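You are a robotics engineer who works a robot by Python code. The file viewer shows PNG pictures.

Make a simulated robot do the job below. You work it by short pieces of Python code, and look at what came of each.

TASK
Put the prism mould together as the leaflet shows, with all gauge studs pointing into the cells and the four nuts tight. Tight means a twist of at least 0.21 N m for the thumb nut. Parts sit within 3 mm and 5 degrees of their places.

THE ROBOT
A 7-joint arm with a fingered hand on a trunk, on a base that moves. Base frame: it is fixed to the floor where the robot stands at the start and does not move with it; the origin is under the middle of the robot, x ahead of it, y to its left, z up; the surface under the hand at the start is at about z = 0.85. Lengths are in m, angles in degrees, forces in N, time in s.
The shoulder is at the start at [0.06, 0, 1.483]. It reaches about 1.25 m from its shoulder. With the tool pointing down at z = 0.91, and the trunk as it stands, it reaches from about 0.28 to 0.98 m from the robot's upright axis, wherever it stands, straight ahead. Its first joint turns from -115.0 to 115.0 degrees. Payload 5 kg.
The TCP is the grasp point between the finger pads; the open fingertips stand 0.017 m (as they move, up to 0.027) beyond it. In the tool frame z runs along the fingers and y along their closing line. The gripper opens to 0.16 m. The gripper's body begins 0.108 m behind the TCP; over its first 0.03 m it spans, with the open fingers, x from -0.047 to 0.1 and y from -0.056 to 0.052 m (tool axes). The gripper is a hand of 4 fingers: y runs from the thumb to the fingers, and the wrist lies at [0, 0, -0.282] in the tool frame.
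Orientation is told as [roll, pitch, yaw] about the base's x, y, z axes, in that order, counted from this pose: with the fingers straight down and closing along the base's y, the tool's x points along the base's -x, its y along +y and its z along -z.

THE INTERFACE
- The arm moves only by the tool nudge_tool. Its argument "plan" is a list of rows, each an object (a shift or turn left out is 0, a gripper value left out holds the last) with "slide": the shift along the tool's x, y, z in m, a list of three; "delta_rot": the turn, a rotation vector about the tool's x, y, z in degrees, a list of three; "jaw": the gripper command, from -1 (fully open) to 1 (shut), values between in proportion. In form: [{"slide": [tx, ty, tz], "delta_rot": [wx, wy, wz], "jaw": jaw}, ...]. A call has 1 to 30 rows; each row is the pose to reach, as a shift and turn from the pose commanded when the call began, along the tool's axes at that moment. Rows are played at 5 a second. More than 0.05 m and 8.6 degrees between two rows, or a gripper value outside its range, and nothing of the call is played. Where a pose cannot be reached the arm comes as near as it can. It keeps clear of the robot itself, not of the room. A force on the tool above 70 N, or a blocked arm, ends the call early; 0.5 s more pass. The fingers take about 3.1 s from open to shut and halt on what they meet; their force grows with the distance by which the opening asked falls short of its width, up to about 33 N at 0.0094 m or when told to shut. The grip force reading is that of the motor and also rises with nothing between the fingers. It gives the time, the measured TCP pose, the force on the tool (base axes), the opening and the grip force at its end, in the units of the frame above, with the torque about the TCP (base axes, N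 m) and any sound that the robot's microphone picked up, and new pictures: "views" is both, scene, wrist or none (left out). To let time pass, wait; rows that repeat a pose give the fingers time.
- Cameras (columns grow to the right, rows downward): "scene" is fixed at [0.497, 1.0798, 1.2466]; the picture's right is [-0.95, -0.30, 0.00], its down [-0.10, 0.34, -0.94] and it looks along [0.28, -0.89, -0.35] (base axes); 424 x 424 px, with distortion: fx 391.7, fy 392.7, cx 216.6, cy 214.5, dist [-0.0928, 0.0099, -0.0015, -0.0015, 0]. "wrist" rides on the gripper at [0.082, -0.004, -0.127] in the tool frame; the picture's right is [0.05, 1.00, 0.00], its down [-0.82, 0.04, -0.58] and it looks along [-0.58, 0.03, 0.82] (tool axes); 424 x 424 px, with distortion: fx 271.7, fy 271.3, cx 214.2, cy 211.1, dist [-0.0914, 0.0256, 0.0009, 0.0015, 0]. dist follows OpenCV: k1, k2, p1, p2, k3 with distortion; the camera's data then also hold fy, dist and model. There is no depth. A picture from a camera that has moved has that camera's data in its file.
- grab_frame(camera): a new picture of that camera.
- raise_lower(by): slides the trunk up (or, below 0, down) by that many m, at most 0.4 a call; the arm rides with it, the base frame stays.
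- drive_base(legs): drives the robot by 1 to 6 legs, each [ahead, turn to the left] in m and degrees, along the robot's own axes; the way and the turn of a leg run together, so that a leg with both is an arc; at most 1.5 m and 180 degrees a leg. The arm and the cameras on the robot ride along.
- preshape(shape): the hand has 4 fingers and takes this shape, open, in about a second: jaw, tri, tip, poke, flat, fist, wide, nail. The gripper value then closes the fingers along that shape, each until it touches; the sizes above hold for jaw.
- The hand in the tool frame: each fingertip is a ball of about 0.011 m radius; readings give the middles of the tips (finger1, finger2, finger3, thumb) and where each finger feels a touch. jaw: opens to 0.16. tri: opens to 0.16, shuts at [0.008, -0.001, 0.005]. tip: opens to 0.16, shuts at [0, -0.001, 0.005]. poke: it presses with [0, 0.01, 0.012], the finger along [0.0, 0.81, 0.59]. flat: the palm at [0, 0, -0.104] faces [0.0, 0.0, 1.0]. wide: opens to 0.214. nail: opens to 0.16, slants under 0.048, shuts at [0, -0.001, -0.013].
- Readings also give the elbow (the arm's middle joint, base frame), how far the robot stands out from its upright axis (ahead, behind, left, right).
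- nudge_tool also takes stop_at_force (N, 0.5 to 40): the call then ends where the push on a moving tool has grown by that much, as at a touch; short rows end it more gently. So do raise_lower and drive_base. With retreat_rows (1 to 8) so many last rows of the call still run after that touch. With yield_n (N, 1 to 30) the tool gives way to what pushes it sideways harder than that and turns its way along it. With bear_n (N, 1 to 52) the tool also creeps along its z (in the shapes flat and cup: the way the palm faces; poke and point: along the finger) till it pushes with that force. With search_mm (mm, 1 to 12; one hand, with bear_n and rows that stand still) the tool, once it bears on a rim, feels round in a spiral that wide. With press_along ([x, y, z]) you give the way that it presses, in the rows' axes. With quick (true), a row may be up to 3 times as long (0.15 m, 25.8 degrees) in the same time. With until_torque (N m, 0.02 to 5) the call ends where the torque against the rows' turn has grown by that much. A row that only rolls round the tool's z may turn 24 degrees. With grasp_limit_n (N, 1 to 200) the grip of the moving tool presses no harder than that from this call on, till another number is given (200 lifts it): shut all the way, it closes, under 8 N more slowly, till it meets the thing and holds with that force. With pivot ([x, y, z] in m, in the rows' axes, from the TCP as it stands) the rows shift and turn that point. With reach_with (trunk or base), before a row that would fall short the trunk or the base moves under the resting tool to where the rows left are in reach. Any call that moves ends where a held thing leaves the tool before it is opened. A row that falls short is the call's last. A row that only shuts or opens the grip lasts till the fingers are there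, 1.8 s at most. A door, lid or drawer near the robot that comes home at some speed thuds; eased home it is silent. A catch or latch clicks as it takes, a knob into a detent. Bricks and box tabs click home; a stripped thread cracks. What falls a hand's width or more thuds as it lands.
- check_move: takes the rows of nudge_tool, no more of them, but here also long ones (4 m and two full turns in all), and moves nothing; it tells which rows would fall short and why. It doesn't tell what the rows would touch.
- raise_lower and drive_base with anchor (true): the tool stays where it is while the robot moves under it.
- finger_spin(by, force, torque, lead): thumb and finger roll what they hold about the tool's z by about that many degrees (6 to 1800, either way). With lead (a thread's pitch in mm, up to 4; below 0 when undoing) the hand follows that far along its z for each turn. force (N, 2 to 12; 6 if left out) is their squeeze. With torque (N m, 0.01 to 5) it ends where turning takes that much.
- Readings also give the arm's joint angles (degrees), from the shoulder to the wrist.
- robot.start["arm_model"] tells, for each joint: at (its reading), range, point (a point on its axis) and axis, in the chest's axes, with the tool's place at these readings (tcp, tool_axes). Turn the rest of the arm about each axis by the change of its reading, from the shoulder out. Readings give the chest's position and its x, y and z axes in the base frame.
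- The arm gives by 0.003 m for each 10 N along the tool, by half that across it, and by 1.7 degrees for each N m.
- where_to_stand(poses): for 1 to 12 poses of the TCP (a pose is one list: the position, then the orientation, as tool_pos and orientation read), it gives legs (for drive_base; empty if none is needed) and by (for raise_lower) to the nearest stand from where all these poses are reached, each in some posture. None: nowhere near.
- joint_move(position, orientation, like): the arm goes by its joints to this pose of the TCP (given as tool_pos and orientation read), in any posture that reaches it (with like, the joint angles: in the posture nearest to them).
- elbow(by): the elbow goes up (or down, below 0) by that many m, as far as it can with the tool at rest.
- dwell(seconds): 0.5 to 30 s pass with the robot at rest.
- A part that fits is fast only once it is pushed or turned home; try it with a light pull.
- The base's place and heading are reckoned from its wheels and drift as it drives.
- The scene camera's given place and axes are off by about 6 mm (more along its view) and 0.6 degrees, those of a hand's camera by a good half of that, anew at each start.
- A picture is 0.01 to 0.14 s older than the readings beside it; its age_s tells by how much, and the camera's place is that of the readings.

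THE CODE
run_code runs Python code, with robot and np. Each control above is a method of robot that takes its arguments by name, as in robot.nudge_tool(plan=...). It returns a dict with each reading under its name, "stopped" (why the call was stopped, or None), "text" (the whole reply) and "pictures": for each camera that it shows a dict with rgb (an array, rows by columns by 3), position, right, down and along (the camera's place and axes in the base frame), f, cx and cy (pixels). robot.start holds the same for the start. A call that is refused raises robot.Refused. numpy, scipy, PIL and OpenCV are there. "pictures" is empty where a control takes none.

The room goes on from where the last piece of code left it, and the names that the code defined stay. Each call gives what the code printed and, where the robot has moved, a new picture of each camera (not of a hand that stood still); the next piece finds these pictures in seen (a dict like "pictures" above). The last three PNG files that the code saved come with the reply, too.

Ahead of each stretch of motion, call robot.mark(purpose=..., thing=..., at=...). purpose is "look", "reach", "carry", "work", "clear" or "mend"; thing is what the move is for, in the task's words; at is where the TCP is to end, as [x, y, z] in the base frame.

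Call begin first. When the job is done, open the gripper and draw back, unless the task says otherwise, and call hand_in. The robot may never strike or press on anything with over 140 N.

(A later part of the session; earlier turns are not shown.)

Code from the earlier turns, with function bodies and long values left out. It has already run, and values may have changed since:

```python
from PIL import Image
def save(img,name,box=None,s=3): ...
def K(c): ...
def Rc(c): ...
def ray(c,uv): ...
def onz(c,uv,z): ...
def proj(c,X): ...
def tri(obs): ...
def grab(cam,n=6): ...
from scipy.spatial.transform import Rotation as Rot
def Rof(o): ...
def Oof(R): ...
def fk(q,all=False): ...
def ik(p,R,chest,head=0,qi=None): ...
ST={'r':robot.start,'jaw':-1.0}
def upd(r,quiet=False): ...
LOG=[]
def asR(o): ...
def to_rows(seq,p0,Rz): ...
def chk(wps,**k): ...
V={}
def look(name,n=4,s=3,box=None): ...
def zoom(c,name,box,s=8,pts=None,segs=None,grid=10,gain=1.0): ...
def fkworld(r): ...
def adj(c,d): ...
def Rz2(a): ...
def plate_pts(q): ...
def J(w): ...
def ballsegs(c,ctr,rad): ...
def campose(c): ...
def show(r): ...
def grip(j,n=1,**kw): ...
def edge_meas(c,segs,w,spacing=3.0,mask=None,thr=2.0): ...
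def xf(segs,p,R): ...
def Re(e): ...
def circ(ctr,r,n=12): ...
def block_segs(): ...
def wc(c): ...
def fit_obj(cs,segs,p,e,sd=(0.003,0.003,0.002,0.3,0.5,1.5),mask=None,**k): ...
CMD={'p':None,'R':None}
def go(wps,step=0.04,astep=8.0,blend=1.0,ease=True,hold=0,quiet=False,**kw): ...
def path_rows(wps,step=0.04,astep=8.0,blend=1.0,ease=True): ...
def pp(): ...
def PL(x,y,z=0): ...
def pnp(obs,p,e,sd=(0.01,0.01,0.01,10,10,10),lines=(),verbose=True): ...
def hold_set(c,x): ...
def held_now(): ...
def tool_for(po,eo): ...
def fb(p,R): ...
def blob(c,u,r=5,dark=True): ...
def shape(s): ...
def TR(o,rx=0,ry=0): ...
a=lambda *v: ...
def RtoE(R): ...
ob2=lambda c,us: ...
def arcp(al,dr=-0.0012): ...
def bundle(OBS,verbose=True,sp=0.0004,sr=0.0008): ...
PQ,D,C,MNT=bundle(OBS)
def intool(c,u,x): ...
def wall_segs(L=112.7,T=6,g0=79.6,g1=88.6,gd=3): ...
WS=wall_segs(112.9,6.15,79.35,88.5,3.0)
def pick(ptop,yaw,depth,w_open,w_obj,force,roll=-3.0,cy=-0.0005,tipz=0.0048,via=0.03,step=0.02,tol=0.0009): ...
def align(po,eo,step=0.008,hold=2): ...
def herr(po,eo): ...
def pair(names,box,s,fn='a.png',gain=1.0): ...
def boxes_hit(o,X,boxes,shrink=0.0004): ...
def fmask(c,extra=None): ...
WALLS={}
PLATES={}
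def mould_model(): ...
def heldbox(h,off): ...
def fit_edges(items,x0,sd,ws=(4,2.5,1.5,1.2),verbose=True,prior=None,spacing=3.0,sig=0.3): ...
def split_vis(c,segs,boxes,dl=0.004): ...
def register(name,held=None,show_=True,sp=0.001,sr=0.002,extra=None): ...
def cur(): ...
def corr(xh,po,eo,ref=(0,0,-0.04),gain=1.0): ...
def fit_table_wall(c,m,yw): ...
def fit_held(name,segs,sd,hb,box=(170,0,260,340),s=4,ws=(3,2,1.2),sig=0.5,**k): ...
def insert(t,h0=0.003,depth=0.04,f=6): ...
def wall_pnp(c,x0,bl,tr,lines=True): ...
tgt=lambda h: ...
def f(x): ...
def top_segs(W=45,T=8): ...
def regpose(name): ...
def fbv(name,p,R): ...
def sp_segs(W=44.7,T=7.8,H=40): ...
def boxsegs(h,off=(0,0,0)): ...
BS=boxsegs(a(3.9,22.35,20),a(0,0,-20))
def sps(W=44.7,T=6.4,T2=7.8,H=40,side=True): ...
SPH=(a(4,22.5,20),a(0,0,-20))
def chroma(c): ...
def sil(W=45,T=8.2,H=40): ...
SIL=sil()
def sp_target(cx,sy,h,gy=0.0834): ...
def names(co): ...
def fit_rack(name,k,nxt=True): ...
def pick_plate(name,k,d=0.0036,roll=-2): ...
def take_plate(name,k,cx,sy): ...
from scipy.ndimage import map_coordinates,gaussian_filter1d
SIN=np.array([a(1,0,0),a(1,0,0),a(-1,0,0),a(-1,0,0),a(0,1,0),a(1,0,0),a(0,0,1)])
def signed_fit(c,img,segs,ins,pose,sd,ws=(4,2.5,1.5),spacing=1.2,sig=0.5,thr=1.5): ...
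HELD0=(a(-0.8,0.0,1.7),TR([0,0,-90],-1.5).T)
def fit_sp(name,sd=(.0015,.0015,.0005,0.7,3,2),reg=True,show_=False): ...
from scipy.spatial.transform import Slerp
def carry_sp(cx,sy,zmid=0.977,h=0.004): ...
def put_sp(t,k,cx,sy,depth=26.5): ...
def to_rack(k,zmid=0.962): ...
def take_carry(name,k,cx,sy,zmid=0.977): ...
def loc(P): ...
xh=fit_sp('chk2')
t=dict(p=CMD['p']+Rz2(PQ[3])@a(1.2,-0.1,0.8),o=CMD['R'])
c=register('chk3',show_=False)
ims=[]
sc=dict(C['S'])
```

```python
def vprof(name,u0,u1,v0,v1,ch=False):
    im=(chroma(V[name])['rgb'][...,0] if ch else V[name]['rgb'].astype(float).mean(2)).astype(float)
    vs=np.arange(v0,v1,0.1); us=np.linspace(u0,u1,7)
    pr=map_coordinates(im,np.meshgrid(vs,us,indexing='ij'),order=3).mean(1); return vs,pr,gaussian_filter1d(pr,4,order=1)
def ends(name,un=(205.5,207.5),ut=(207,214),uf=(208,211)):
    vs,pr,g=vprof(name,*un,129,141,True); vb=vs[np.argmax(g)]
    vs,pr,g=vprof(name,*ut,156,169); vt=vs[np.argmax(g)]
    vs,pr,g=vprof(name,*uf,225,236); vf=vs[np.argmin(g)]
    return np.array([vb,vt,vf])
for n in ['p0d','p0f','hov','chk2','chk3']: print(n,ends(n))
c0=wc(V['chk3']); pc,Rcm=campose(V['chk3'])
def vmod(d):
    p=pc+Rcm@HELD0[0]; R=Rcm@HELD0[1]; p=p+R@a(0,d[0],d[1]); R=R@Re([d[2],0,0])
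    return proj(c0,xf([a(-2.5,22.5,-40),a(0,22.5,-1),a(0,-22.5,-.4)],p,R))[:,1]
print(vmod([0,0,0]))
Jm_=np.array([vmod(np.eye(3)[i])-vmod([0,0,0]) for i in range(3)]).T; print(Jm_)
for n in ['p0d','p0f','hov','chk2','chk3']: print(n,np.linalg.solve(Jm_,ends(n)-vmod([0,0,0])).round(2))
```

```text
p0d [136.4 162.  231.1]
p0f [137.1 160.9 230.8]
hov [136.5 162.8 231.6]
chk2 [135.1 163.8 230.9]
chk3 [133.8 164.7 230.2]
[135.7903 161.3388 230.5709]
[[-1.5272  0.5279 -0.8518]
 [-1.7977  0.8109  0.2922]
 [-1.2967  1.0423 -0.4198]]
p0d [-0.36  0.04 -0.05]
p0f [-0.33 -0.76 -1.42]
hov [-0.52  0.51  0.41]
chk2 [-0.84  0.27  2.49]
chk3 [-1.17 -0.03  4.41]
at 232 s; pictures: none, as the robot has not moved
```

```python
def wall_fit(name,ks,show_=False):
    c=V[name]['reg']; mk=fmask(V[name]); out={}
    for k in ks:
        x0=[-0.078,-0.026,0.026,0.078][k]; res=[]
        for sgn in (-1,1):
            for (y0,y1) in ((-0.07,-0.02),(-0.02,0.03),(0.03,0.072)):
                sg=np.array([[PL(x0+sgn*0.006,y0,0.04),PL(x0+sgn*0.006,y1,0.04)]]); m=edge_meas(c,sg,2.5,2,mk,thr=1.0)
                if len(m)>5: res.append((sgn,y0,np.median([loc(onz(c,u,PQ[2]+0.04))[0] for u in m[:,2:4]]),len(m)))
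        print(name,k,res)
for n in ['chk3','hov']: wall_fit(n,[0,1,2,3])
wall_fit('p0f',[1,2,3]); 
c=V['chk3']['reg']
def fit_sp(name,sd=(.0015,3,2),reg=True,show_=False,e3=None):
    c=register(name,held=heldbox(*SPH),show_=show_) if reg else wc(V[name])
    pc,Rcm=campose(V[name]); c0=wc(V[name])
    po=pc+Rcm@HELD0[0]; Rh=Rcm@HELD0[1]; Rd=Rc(c).T@Rc(c0); po=c['position']+Rd@(po-c0['position']); Rh=Rd@Rh
    q=np.zeros(3)
    def pose(d): return po+Rh@np.r_[d[0],q[0]/1e3,q[1]/1e3],Rh@Re([q[2],d[1],d[2]])
    for it in range(2):
        d,n=signed_fit(c,chroma(c)['rgb'][...,0].astype(float),SIL[[0,1,2,3,5]],SIN[[0,1,2,3,5]],pose,sd)
        U=proj(c,xf([a(-2.8,22.5,-40),a(0,22.5,-1),a(1.2,-22.5,-.4)],*pose(d)))
        e=ends(name,(U[0,0]-.7,U[0,0]+.7),(U[1,0]-3,U[1,0]+3),(U[2,0]-.8,U[2,0]+1.5)) if e3 is None else np.array(e3)
        q=q+np.linalg.solve(Jm_.T@Jm_/0.3**2+np.diag([1/2**2,1/1.0**2,1/5**2]),Jm_.T@(e-U[:,1])/0.3**2-q*[1/2**2,1/1.0**2,1/5**2])
    p,R=pose(d); x=np.r_[p,RtoE(R)]
    ST['held']=(Rcm.T@(c0['position']+Rd.T@(x[:3]-c['position'])-pc),Rcm.T@Rd.T@Re(x[3:]))
    zoom(c,'held.png',(175,105,245,240),8,segs=xf(SIL,p,R),gain=1.2); print('d',(d*[1e3,1,1]).round(2),'q',q.round(2),'ends',e,n,'euler',x[3:].round(2))
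    print(' bottom corners (thumb-near, finger-near, thumb-far)',[loc(P).tolist() for P in xf([a(-4.1,22.5,-40),a(4.1,22.5,-40),a(-4.1,-22.5,-40)],p,R)])
    return x
xh=fit_sp('chk2');xh=fit_sp('chk3')
```

```text
chk3 0 [(-1, -0.07, np.float64(-83.6), 19), (-1, -0.02, np.float64(-84.0), 40), (-1, 0.03, np.float64(-83.85), 34), (1, -0.07, np.float64(-73.3), 22), (1, -0.02, np.float64(-73.3), 38), (1, 0.03, np.float64(-72.9), 33)]
chk3 1 [(-1, -0.07, np.float64(-32.2), 30), (-1, -0.02, np.float64(-32.3), 19), (1, -0.07, np.float64(-21.6), 32), (1, -0.02, np.float64(-21.7), 11)]
chk3 2 [(1, 0.03, np.float64(31.299999999999997), 6)]
chk3 3 [(-1, -0.02, np.float64(72.1), 8), (-1, 0.03, np.float64(72.4), 22), (1, -0.02, np.float64(83.7), 10), (1, 0.03, np.float64(83.85), 22)]
hov 0 [(-1, -0.07, np.float64(-83.7), 20), (-1, -0.02, np.float64(-83.7), 38), (-1, 0.03, np.float64(-84.1), 33), (1, -0.07, np.float64(-73.1), 23), (1, -0.02, np.float64(-73.1), 37), (1, 0.03, np.float64(-72.8), 32)]
hov 1 [(-1, -0.07, np.float64(-32.2), 31), (-1, -0.02, np.float64(-32.3), 18), (1, -0.07, np.float64(-21.6), 31), (1, -0.02, np.float64(-21.7), 10)]
hov 2 []
hov 3 [(-1, -0.02, np.float64(71.65), 6), (-1, 0.03, np.float64(72.15), 22), (1, -0.02, np.float64(83.7), 11), (1, 0.03, np.float64(83.9), 21)]
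p0f 1 [(-1, -0.07, np.float64(-32.0), 12), (-1, -0.02, np.float64(-32.1), 46), (-1, 0.03, np.float64(-32.3), 39), (1, -0.07, np.float64(-20.4), 15), (1, -0.02, np.float64(-20.5), 44), (1, 0.03, np.float64(-20.75), 36)]
p0f 2 [(-1, -0.07, np.float64(20.9), 23), (-1, -0.02, np.float64(20.7), 39), (-1, 0.03, np.float64(20.3), 33), (1, -0.07, np.float64(31.0), 26), (1, -0.02, np.float64(31.4), 37), (1, 0.03, np.float64(31.9), 32)]
p0f 3 [(-1, -0.07, np.float64(73.3), 32), (-1, -0.02, np.float64(73.2), 17), (1, -0.07, np.float64(83.8), 31), (1, -0.02, np.float64(84.0), 9)]
register chk2 shift mm (mould axes) [-0.81  2.54 -1.02] rot deg [ 0.08 -0.04 -0.  ] n 610 mad 0.27
d [-1.04 -1.13 -0.87] q [-0.91  0.21  2.61] ends [135.  163.9 230.9] 64 euler [ 2.98  0.18 85.58]
 bottom corners (thumb-near, finger-near, thumb-far) [[-75.6, 80.7, 37.8], [-75.5, 88.9, 37.8], [-30.6, 80.2, 35.5]]
register chk3 shift mm (mould axes) [ 0.22  1.49 -1.76] rot deg [ 0.07 -0.05 -0.1 ] n 619 mad 0.29
d [-1.27 -2.09 -0.29] q [-1.09  0.09  4.41] ends [133.8 164.7 230.2] 65 euler [ 4.8  -0.72 86.16]
 bottom corners (thumb-near, finger-near, thumb-far) [[-75.4, 79.8, 37.8], [-75.3, 88.0, 37.9], [-30.5, 79.8, 34.0]]
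at 232 s; pictures: held.png
```

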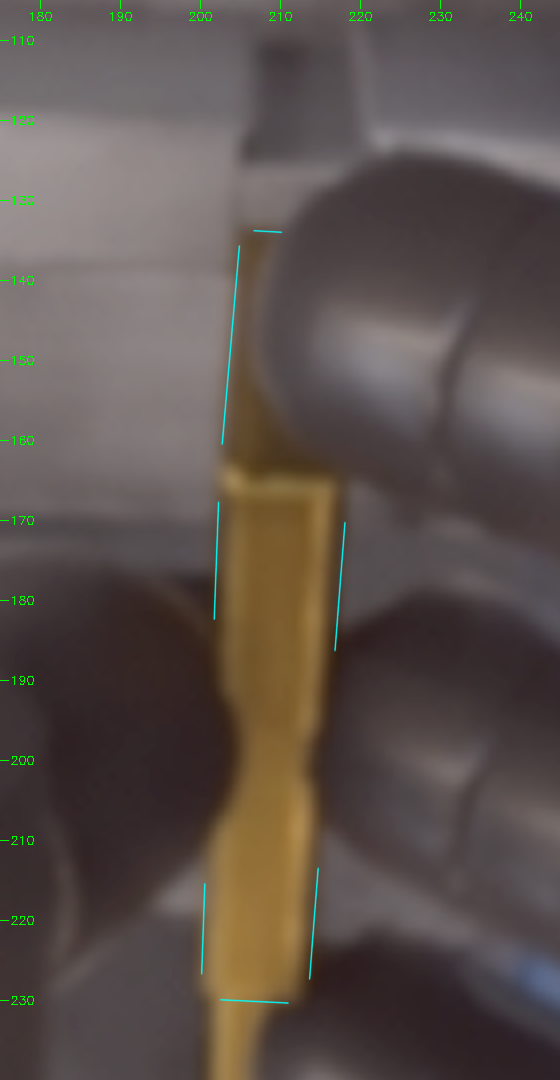

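```python
robot.mark(purpose='mend',thing='stud plate 3',at=(CMD['p']+[0,0,0.003]).tolist())
po=PL(-0.0521,0.0843,0.08-0.0022+0.0018); eo=[0,0,PQ[3]+90-0.4]
t=corr(xh,po,eo)
r=go([dict(d=a(0,0,2.5),n=1),dict(p=t['p'],o=t['o'],n=3)],hold=1)
look('chk4',s=1); xh=fit_sp('chk4'); t=corr(xh,po,eo)
zoom(V['chk4']['reg'],'b.png',(185,100,245,180),12,gain=1.1)
```

```text
correction mm [0.8 0.4 3.7] deg [-1.06 -4.74 -0.34]
clock:233.5 | stopped:None | tool_pos:[0.6423, 0.309, 0.9484] | orientation:[-0.6, -4.0, -4.0] | wrist_force:[-0.4, -0.3, -1.8] | moment:[0.04, 0.03, 0.0] | opening:0.0011 | gripper_force:10.1
    touch [[0.0216, 0.0027, 0.0067], [-0.0001, 0.0021, 0.0064], [-0.0232, 0.0027, 0.0057], [0.0, -0.0046, 0.0042]]
register chk4 shift mm (mould axes) [ 0.52  1.64 -1.35] rot deg [ 0.06 -0.05 -0.08] n 621 mad 0.34
d [-1.37 -2.14 -0.39] q [-0.69  0.71  3.6 ] ends [134.1 164.2 230.8] 65 euler [-0.54 -0.16 85.66]
 bottom corners (thumb-near, finger-near, thumb-far) [[-75.0, 80.3, 40.5], [-75.0, 88.5, 40.5], [-30.1, 79.8, 40.9]]
correction mm [ 0.4  0.2 -1.1] deg [-0.12  0.55  0.2 ]
at 233 s; pictures: scene, wrist, chk4.png, held.png, b.png
```

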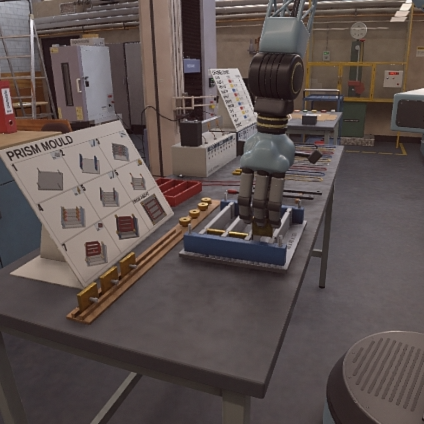

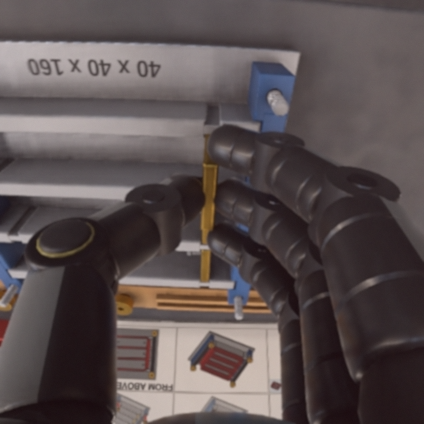

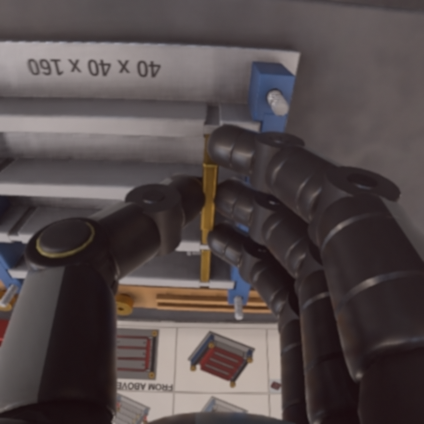

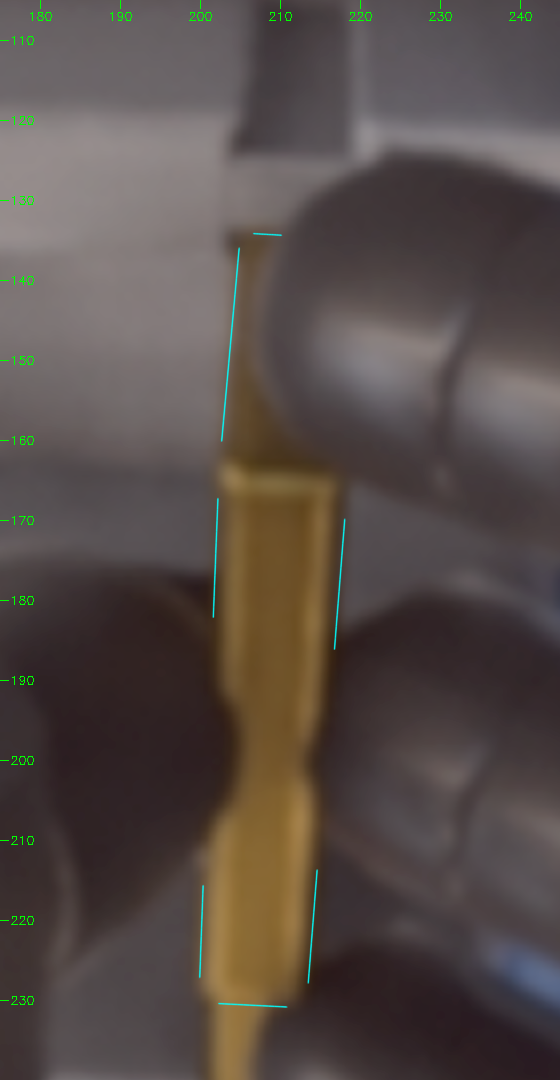

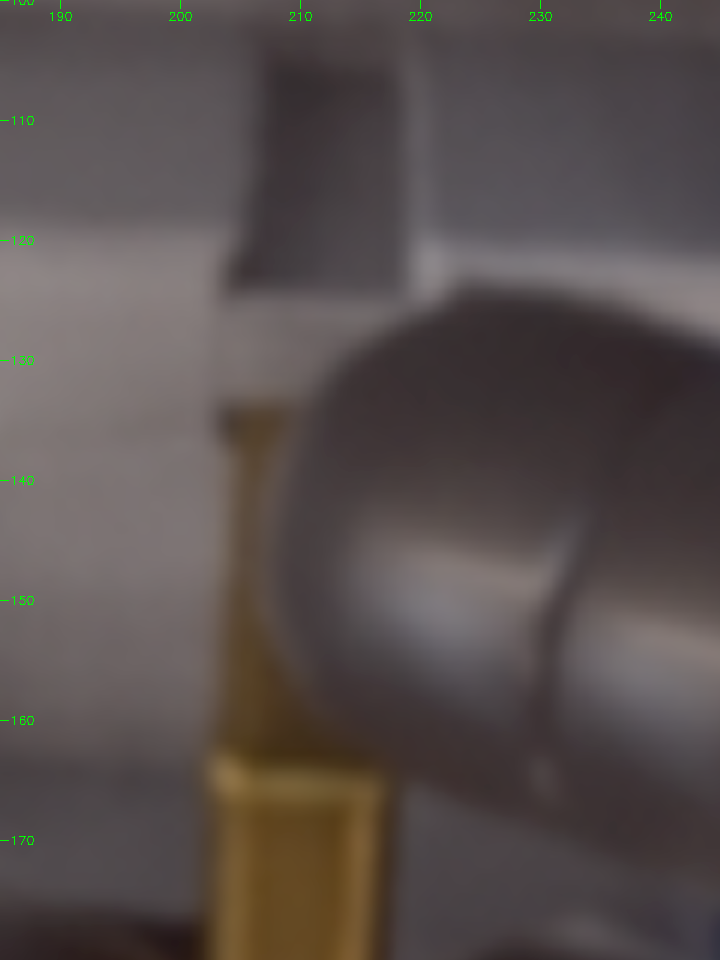

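```python
sc=dict(C['S']); sc['rgb']=grab('scene',12)['rgb']
segs=list(xf(BS,xh[:3],Re(xh[3:])))+list(xf(top_segs(45,8),*PLATES[1]))
for k in (0,1): segs+=list(xf(WS,*WALLS[k]))
zoom(sc,'sc.png',(225,212,290,252),18,gain=1.3,segs=segs)
zoom(sc,'sc2.png',(225,212,290,252),18,gain=1.3)
```

```text
at 233 s; pictures: sc.png, sc2.png
```

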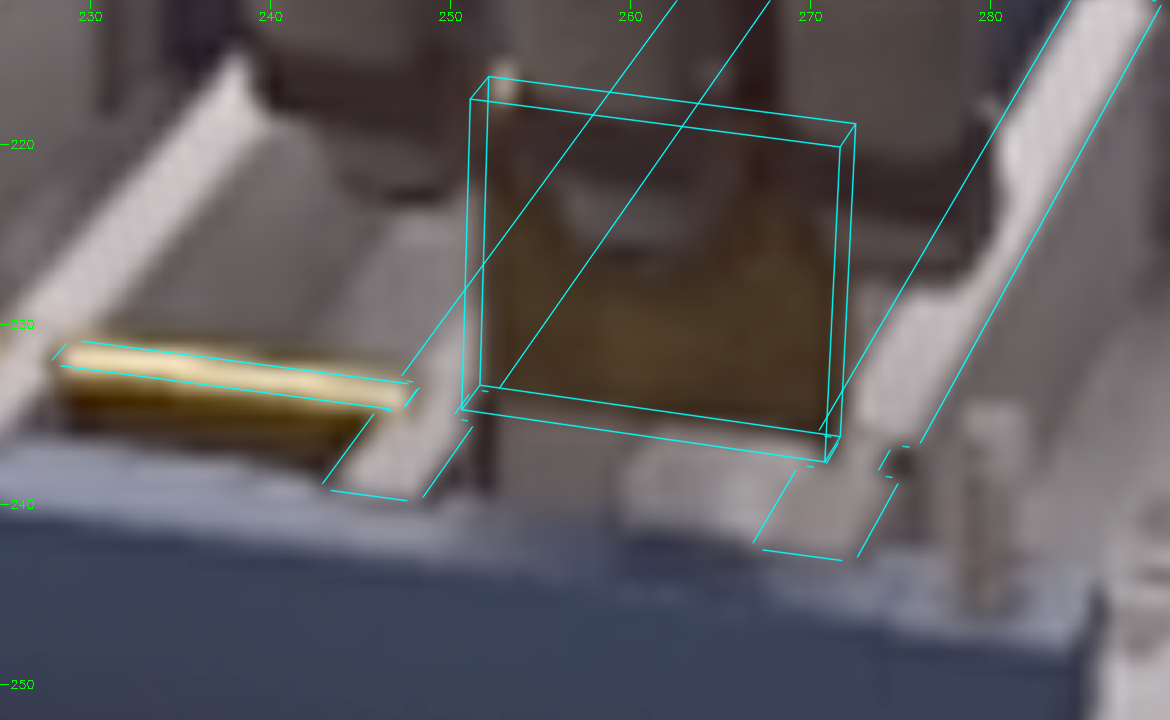

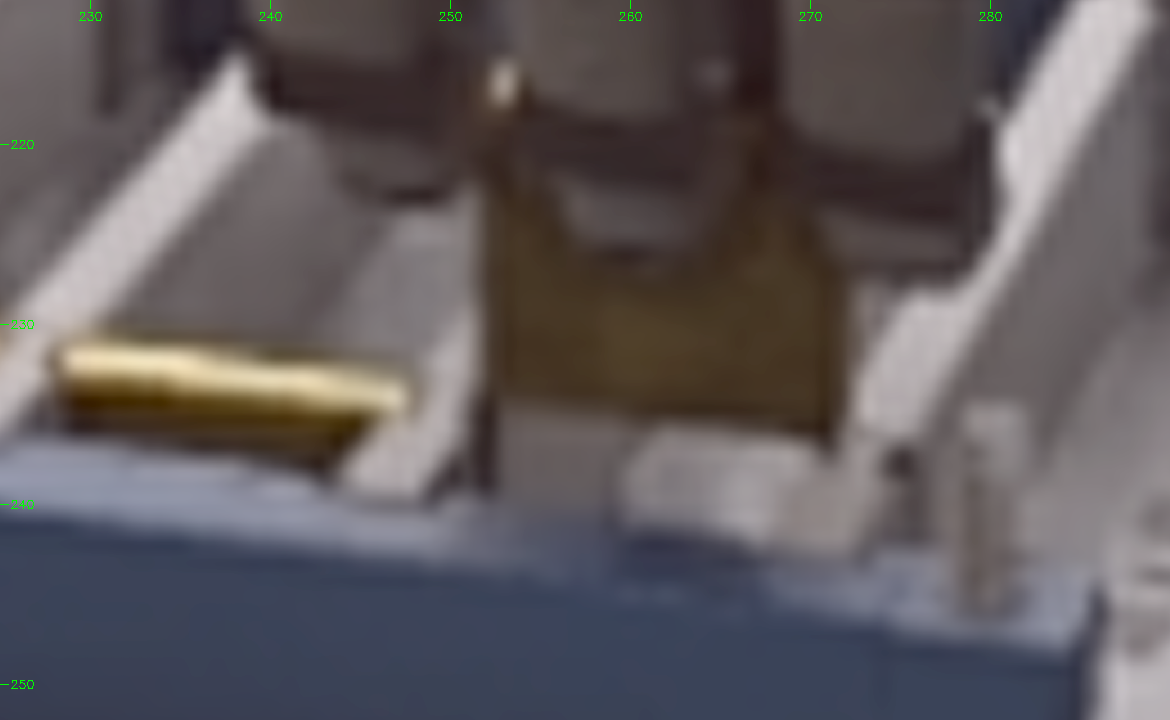

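```python
robot.mark(purpose='carry',thing='stud plate 3',at=PL(-0.052,0.0843,0.058).tolist())
t=dict(p=CMD['p']+Rz2(PQ[3])@a(1.2,0.2,-0.3),o=CMD['R'])
put_sp(t,2,-0.052,1,depth=24.5)
```

```text
clock:235.5 | stopped:stopped in row 8: the force on the tool changed by as much as was asked; the commanded pose now lies on the row's line, as far along as the tool got | tool_pos:[0.6429, 0.3105, 0.9449] | orientation:[-0.7, -4.1, -3.8] | wrist_force:[0.5, -0.6, -1.1] | moment:[-0.02, 0.0, 0.03] | opening:0.0011 | gripper_force:9.8
    touch [[0.0218, 0.0031, 0.0054], [-0.0003, 0.0029, 0.0055], [-0.022, 0.0032, 0.0051], [0.0002, -0.0061, 0.0052]]
    stopped in row 8 the force on the tool changed by as much as was asked; the commanded pose now lies on the row's line, as far along as the tool got
at 235 s; pictures: scene, wrist, chk.png
```

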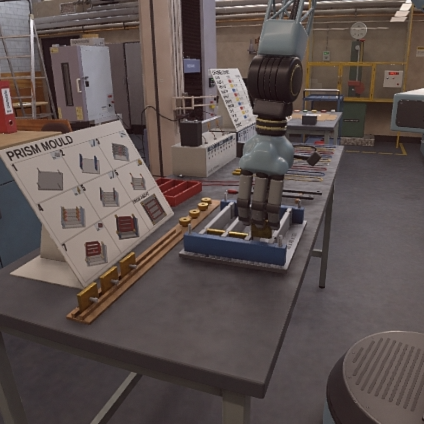

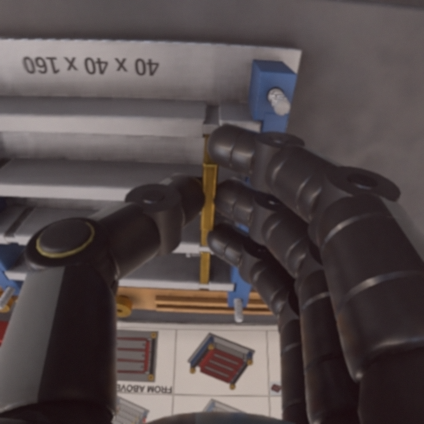

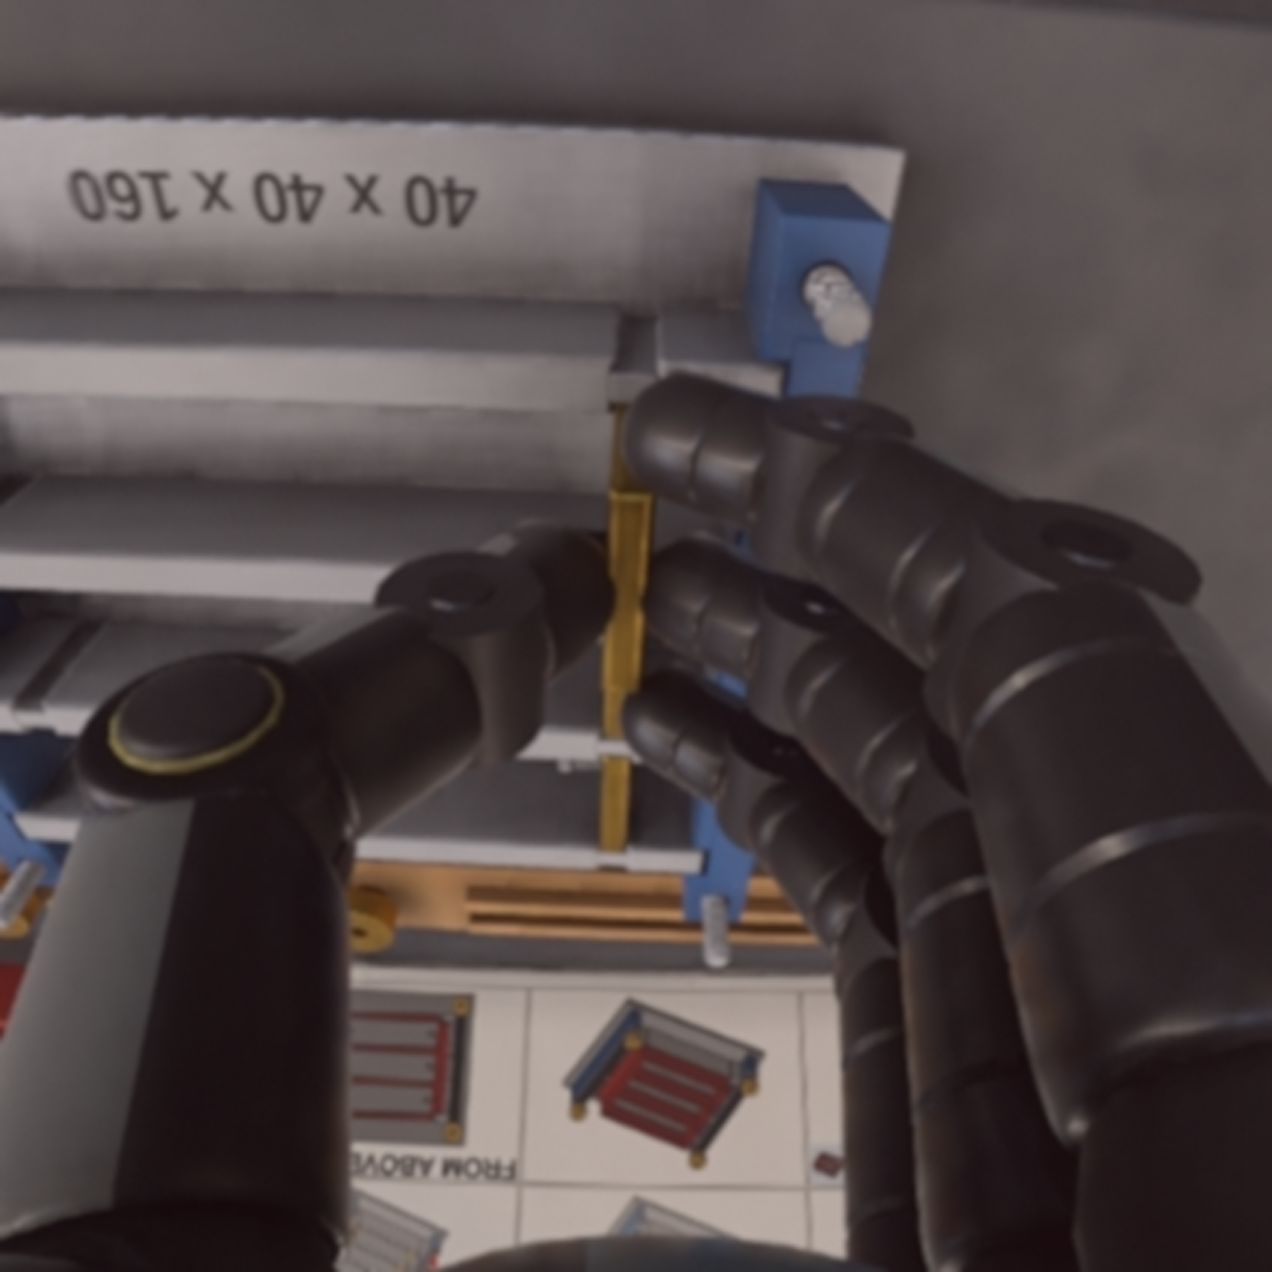

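```python
V['chk5']=V['chk']; xh=fit_sp('chk5')
zoom(V['chk5']['reg'],'b.png',(185,100,245,180),12,gain=1.1)
sc=dict(C['S']); sc['rgb']=grab('scene',12)['rgb']
zoom(sc,'sc2.png',(225,212,290,252),18,gain=1.3)
print(LOG[-1]['text'][:300])
```

```text
register chk5 shift mm (mould axes) [ 0.54  0.37 -1.54] rot deg [ 0.02 -0.07 -0.05] n 655 mad 0.34
d [-1.44 -2.34 -0.28] q [-0.74  0.58  3.38] ends [134.3 164.1 230.8] 65 euler [-0.81 -0.23 85.75]
 bottom corners (thumb-near, finger-near, thumb-far) [[-73.0, 80.7, 36.3], [-72.9, 88.9, 36.4], [-28.0, 80.3, 37.0]]
clock: 235.5
tool_pos: [0.6429, 0.3105, 0.9449]
orientation: [-0.7, -4.1, -3.8]
wrist_force: [0.5, -0.6, -1.1]
moment: [-0.02, 0.0, 0.03]
opening: 0.0011
gripper_force: 9.8
shape: jaw
fingertips: [[0.0306, 0.0066, 0.0051], [0.001, 0.0112, 0.0058], [-0.0298, 0.0092, 0.0065], [0.0002, -0.0152, 0.0041]
at 235 s; pictures: held.png, b.png, sc2.png
```

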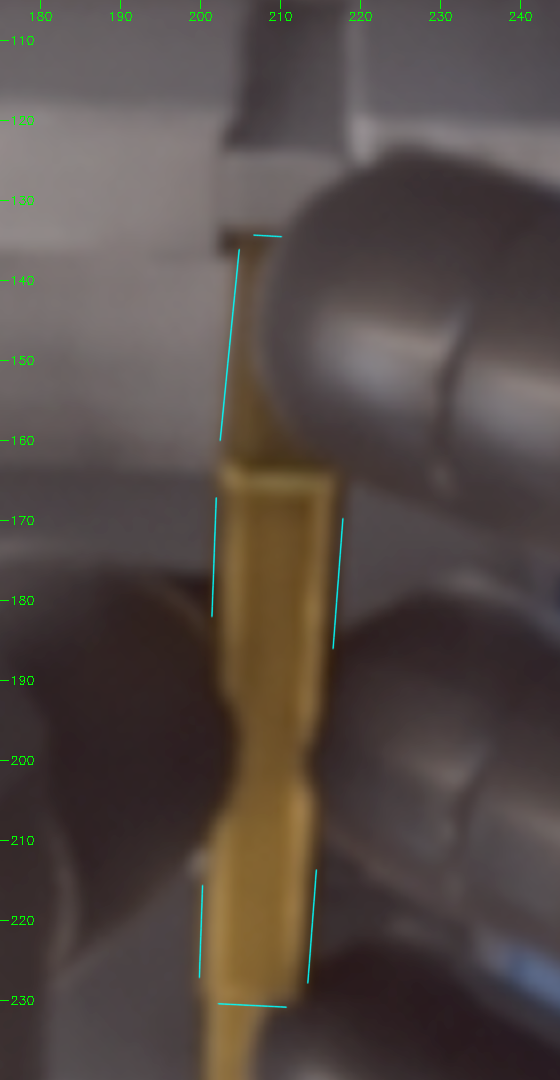

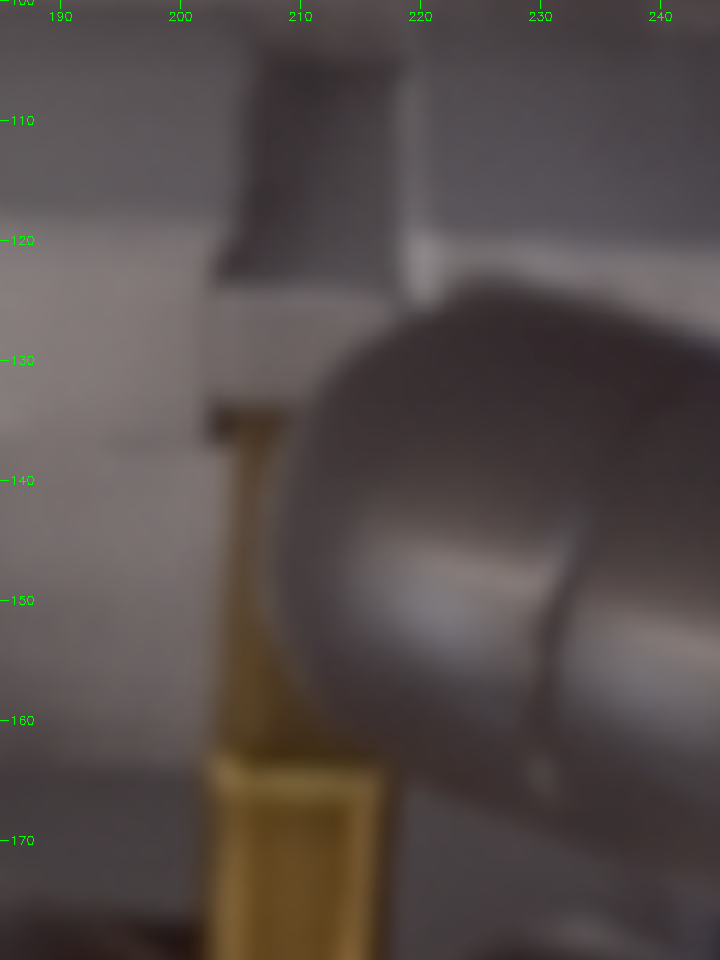

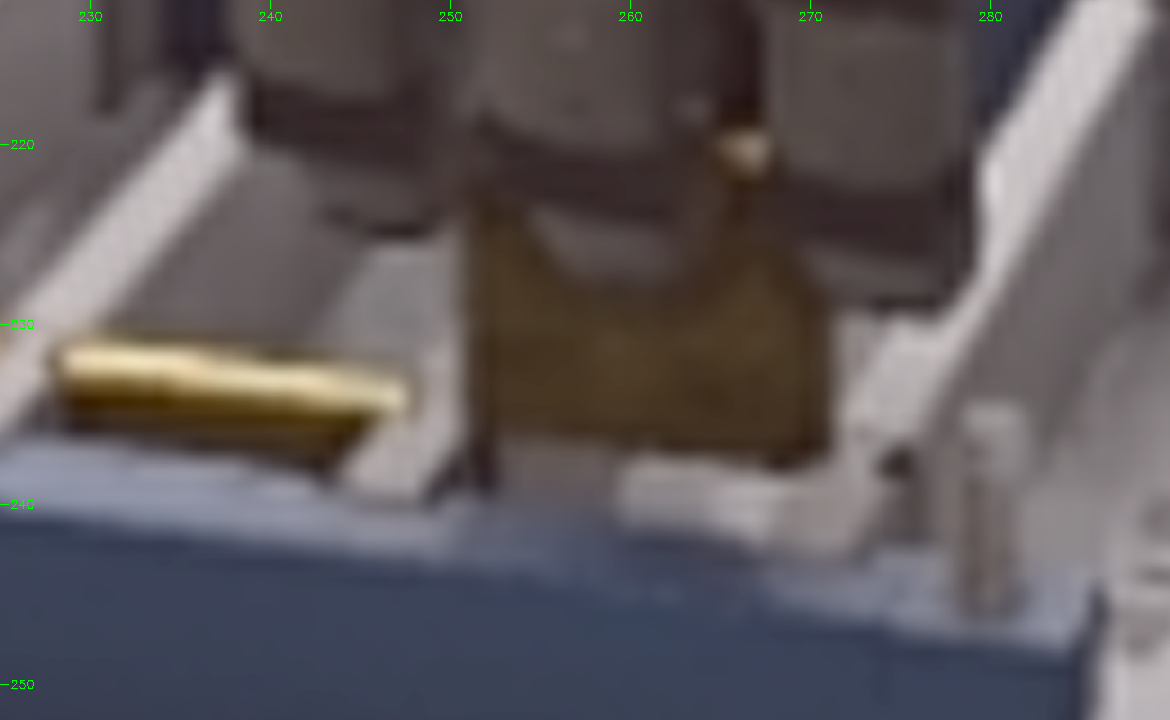

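```python
robot.mark(purpose='mend',thing='stud plate 3',at=PL(-0.052,0.0843,0.058).tolist())
dn=(CMD['R'].T@np.array([0,0,-1.])).tolist()
r=go([dict(d=Rz2(PQ[3])@a(-1.1,0,0),n=6)],ease=False,hold=2,bear_n=1.5,press_along=dn)
print(r['text'][:500])
look('chk6',s=1); c=register('chk6',show_=False)
zoom(c,'b.png',(175,100,255,245),7,gain=1.1)
```

```text
clock:237.5 | stopped:None | tool_pos:[0.6427, 0.3104, 0.9419] | orientation:[-0.7, -4.1, -3.8] | wrist_force:[1.3, -0.1, -0.5] | moment:[-0.01, -0.04, 0.02] | opening:0.0011 | gripper_force:10.4
    mean force [0.97, -0.53, -1.25]
    touch [[0.0217, 0.0037, 0.0065], [0.0, 0.0029, 0.0064], [-0.0232, 0.0023, 0.0061], [-0.0008, -0.0053, 0.005]]
clock: 237.5
tool_pos: [0.6427, 0.3104, 0.9419]
orientation: [-0.7, -4.1, -3.8]
wrist_force: [1.3, -0.1, -0.5]
mean force: [0.97, -0.53, -1.25]
moment: [-0.01, -0.04, 0.02]
opening: 0.0011
gripper_force: 10.4
shape: jaw
fingertips: [[0.0306, 0.0066, 0.0051], [0.001, 0.0112, 0.0058], [-0.0298, 0.0092, 0.0065], [0.0002, -0.0152, 0.0041]]
touch: [[0.0217, 0.0037, 0.0065], [0.0, 0.0029, 0.0064], [-0.0232, 0.0023, 0.0061], [-0.0008, -0.0053, 0.005]]
joint angles: [-48.8, 42.1, 14.7, 119.8, -39.5, 20.
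register chk6 shift mm (mould axes) [ 0.61  1.92 -0.24] rot deg [0.08 0.01 0.  ] n 603 mad 0.28
at 238 s; pictures: scene, wrist, chk6.png, b.png
```

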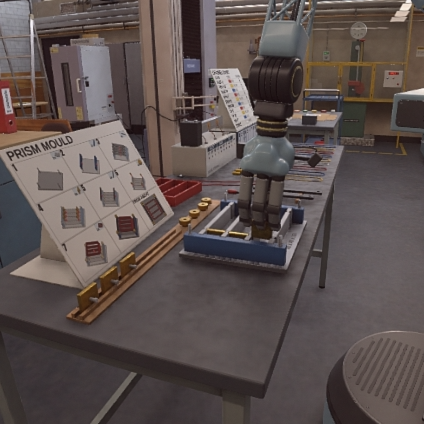

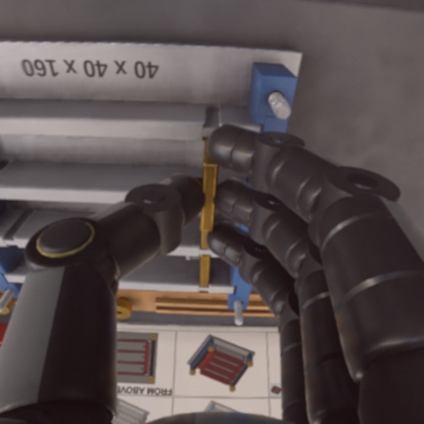

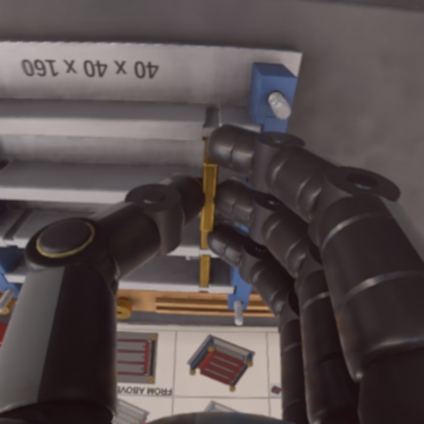

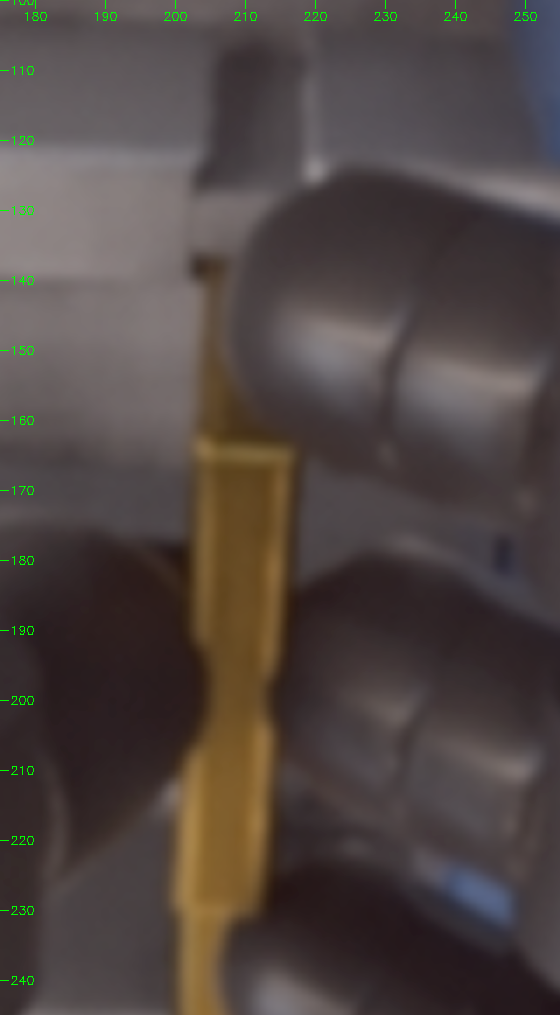

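```python
robot.mark(purpose='carry',thing='stud plate 3',at=PL(-0.052,0.0843,0.059).tolist())
def finish_sp(k,cx,sy,gy=0.0834):
    robot.mark(purpose='clear',thing='stud plate %d'%(k+1),at=(CMD['p']+[0,0,0.02]).tolist())
    r=go([dict(d=[0,0,0],jaw=J(0.018),n=1)],hold=1)
    look('seat',s=1); c=register('seat',show_=False)
    ctr=PL(cx,sy*gy,0.04); Rp=Rz2(PQ[3]+90*sy); PLATES[k]=(ctr,Rp)
    zoom(c,'a.png',(150,110,280,250),6,segs=xf(top_segs(45,8),ctr,Rp),gain=1.2)
r=go([dict(d=a(0.3,0,-17.5),step=0.005)],stop_at_force=4)
if not r['stopped'] or CMD['p'][2]<0.928: finish_sp(2,-0.052,1,0.0841)
```

```text
clock:239.0 | stopped:None | tool_pos:[0.6434, 0.3101, 0.925] | orientation:[-0.8, -4.1, -3.9] | wrist_force:[0.9, -0.9, -0.4] | moment:[-0.05, -0.01, -0.03] | opening:0.0012 | gripper_force:9.6
    touch [[0.0221, 0.0024, 0.006], [0.0, 0.0034, 0.0062], [-0.0232, 0.0033, 0.006], [-0.0004, -0.0071, 0.0057]]
clock:241.0 | stopped:None | tool_pos:[0.643, 0.3103, 0.9253] | orientation:[-0.7, -4.1, -3.9] | wrist_force:[-0.1, 0.7, 0.6] | moment:[0.0, 0.0, -0.01] | opening:0.0167 | gripper_force:0.0
    mean force [0.23, -0.35, -0.28]
register seat shift mm (mould axes) [ 1.27  1.   -1.86] rot deg [ 0.06  0.04 -0.08] n 628 mad 0.26
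at 241 s; pictures: scene, wrist, seat.png, a.png
```

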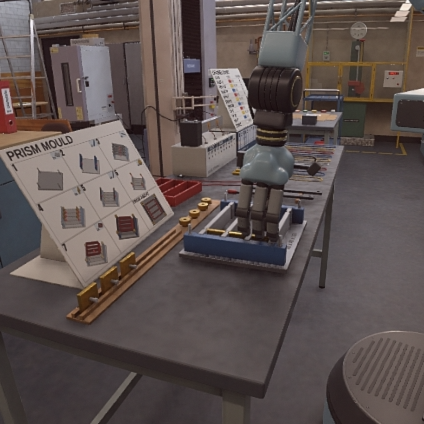

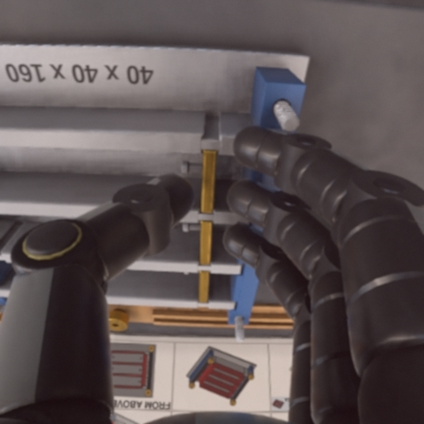

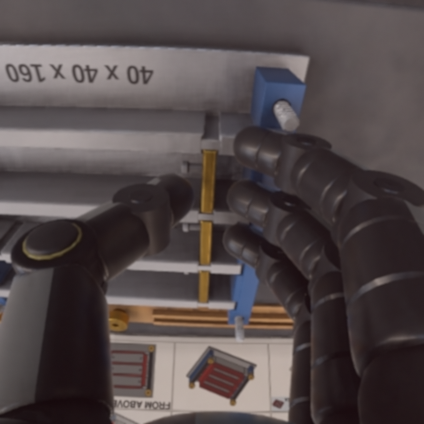

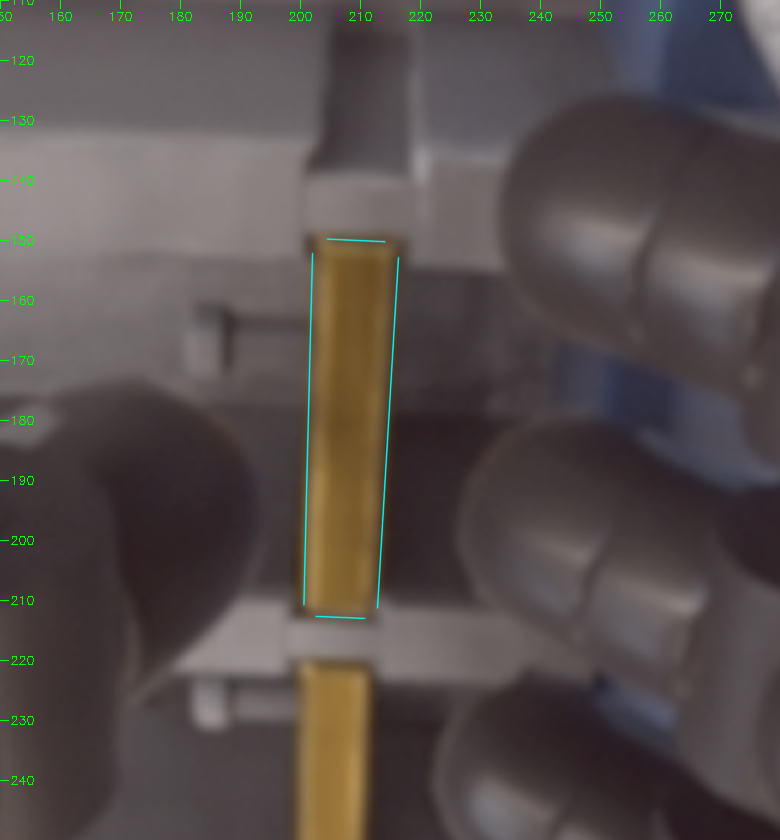

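```python
r=to_rack(3)
look('p3a',s=1)
fit_rack('p3a',3)
```

```text
clock:244.4 | stopped:None | tool_pos:[0.8874, 0.4579, 0.9327] | orientation:[1.9, -0.1, -94.1] | wrist_force:[0.6, 1.1, -0.6] | moment:[0.0, 0.01, 0.0] | opening:0.0171 | gripper_force:0.1
rack fit 3 [ 0.8872  0.4578 -4.1   ] -> [ 0.8859  0.4566 -3.881 ] score 67.5
at 244 s; pictures: scene, wrist, p3a.png, rack.png
```

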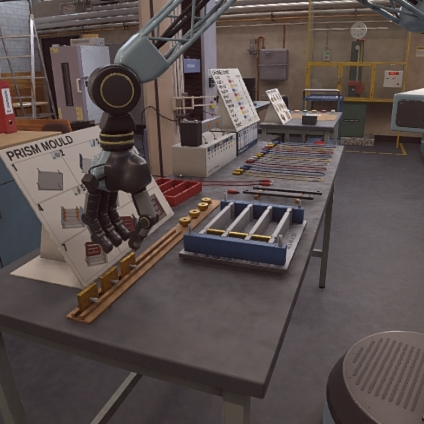

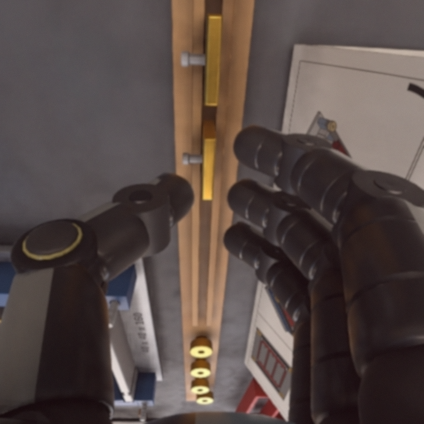

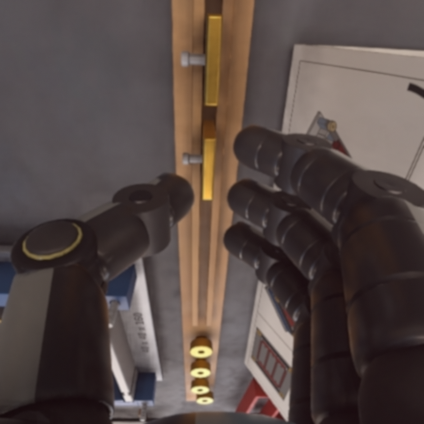

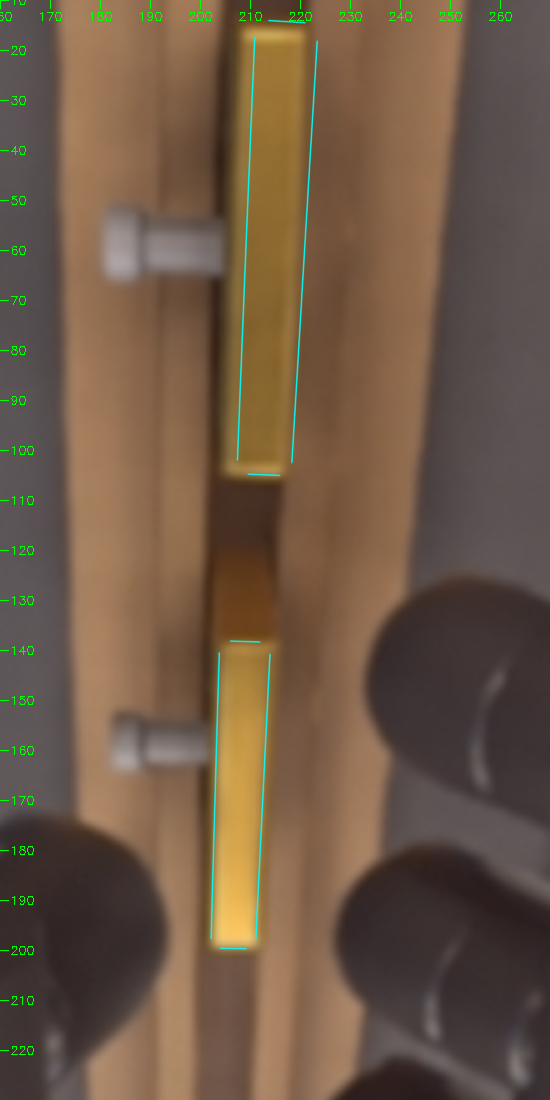

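```python
def sp_target(cx,sy,h,gy=None):
    if gy is None: gy=0.0834 if sy>0 else 0.0844
    return PL(cx,sy*gy,0.04+0.04+h),[0,0,PQ[3]+90*sy]
def take_carry(name,k,cx,sy,zmid=0.977):
    e,r=pick_plate(name,k,d=0.0033)
    if np.abs(e).max()>0.0022 or np.linalg.norm(r['wrist_force'])>3: print('CHECK'); look('chk',box=(130,100,300,330),s=4); return None,None
    r=grip(1.0,1,grasp_limit_n=10)
    if sum(x is not None for x in r.get('touch',[]))<2: print('CHECK grip'); look('chk',box=(130,100,300,330),s=4); return None,None
    robot.mark(purpose='carry',thing='stud plate %d'%(k+1),at=PL(cx,sy*0.084,0.057).tolist())
    ST['held']=(HELD0[0].copy(),HELD0[1]@Re([0,-0.6,0.4]))
    po,eo=sp_target(cx,sy,0.0035); p,R=tool_for(po,eo)
    pa,Ra=CMD['p'].copy(),CMD['R'].copy(); sl=Slerp([0,1],Rot.from_matrix([Ra,R]))
    m1=pa+(p-pa)*0.15; m1[2]=zmid; m2=pa+(p-pa)*0.88; m2[2]=zmid-0.004
    r=go([dict(d=[0,0,0.012],step=0.006),dict(d=[0,0,0.04],step=0.015),dict(p=m1,o=sl(0.15).as_matrix()),dict(p=m2,o=sl(0.9).as_matrix()),dict(p=p,o=R,step=0.018)],step=0.035,hold=1)
    look('hov',s=1); xh=fit_sp('hov')
    zoom(V['hov']['reg'],'b.png',(185,100,245,180),12,gain=1.1)
    return xh,corr(xh,*sp_target(cx,sy,0.001))
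xh,t=take_carry('p3a',3,0.052,-1)
```

```text
grasp error (tool, mm) [-0.2 -0.4  0.2] [  2.37   0.18 -94.04] [-1.1, 0.2, -0.3]
clock:247.0 | stopped:None | tool_pos:[0.886, 0.4571, 0.8997] | orientation:[2.3, 0.3, -94.0] | wrist_force:[0.7, 0.2, 0.9] | moment:[0.02, 0.02, 0.0] | opening:0.0011 | gripper_force:9.7
    mean force [-0.16, 0.23, 0.56]
    touch [[0.0229, 0.0031, 0.007], [-0.0002, 0.0039, 0.0076], [-0.0218, 0.0039, 0.0074], [-0.0001, -0.0039, 0.0041]]
clock:251.4 | stopped:None | tool_pos:[0.7378, 0.1331, 0.9523] | orientation:[1.1, 0.2, 175.9] | wrist_force:[0.3, 0.5, -0.8] | moment:[0.0, 0.02, 0.03] | opening:0.0007 | gripper_force:9.8
    touch [[0.0231, 0.0042, 0.0059], [-0.0009, 0.0052, 0.0074], [-0.0223, 0.0051, 0.0063], [-0.0005, -0.0027, 0.0066]]
register hov shift mm (mould axes) [-0.97  0.59 -1.77] rot deg [ 0.01 -0.16 -0.05] n 634 mad 0.28
d [1.11 0.43 1.26] q [ 0.07 -1.1   0.27] ends [135.1 160.5 229.1] 64 euler [  0.36   0.88 -92.84]
 bottom corners (thumb-near, finger-near, thumb-far) [[72.7, -80.9, 42.5], [72.8, -89.1, 42.4], [27.7, -81.6, 42.2]]
correction mm [ 1.7  0.9 -1.3] deg [-0.86  0.41 -0.9 ]
at 251 s; pictures: scene, wrist, hov.png, held.png, b.png
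```

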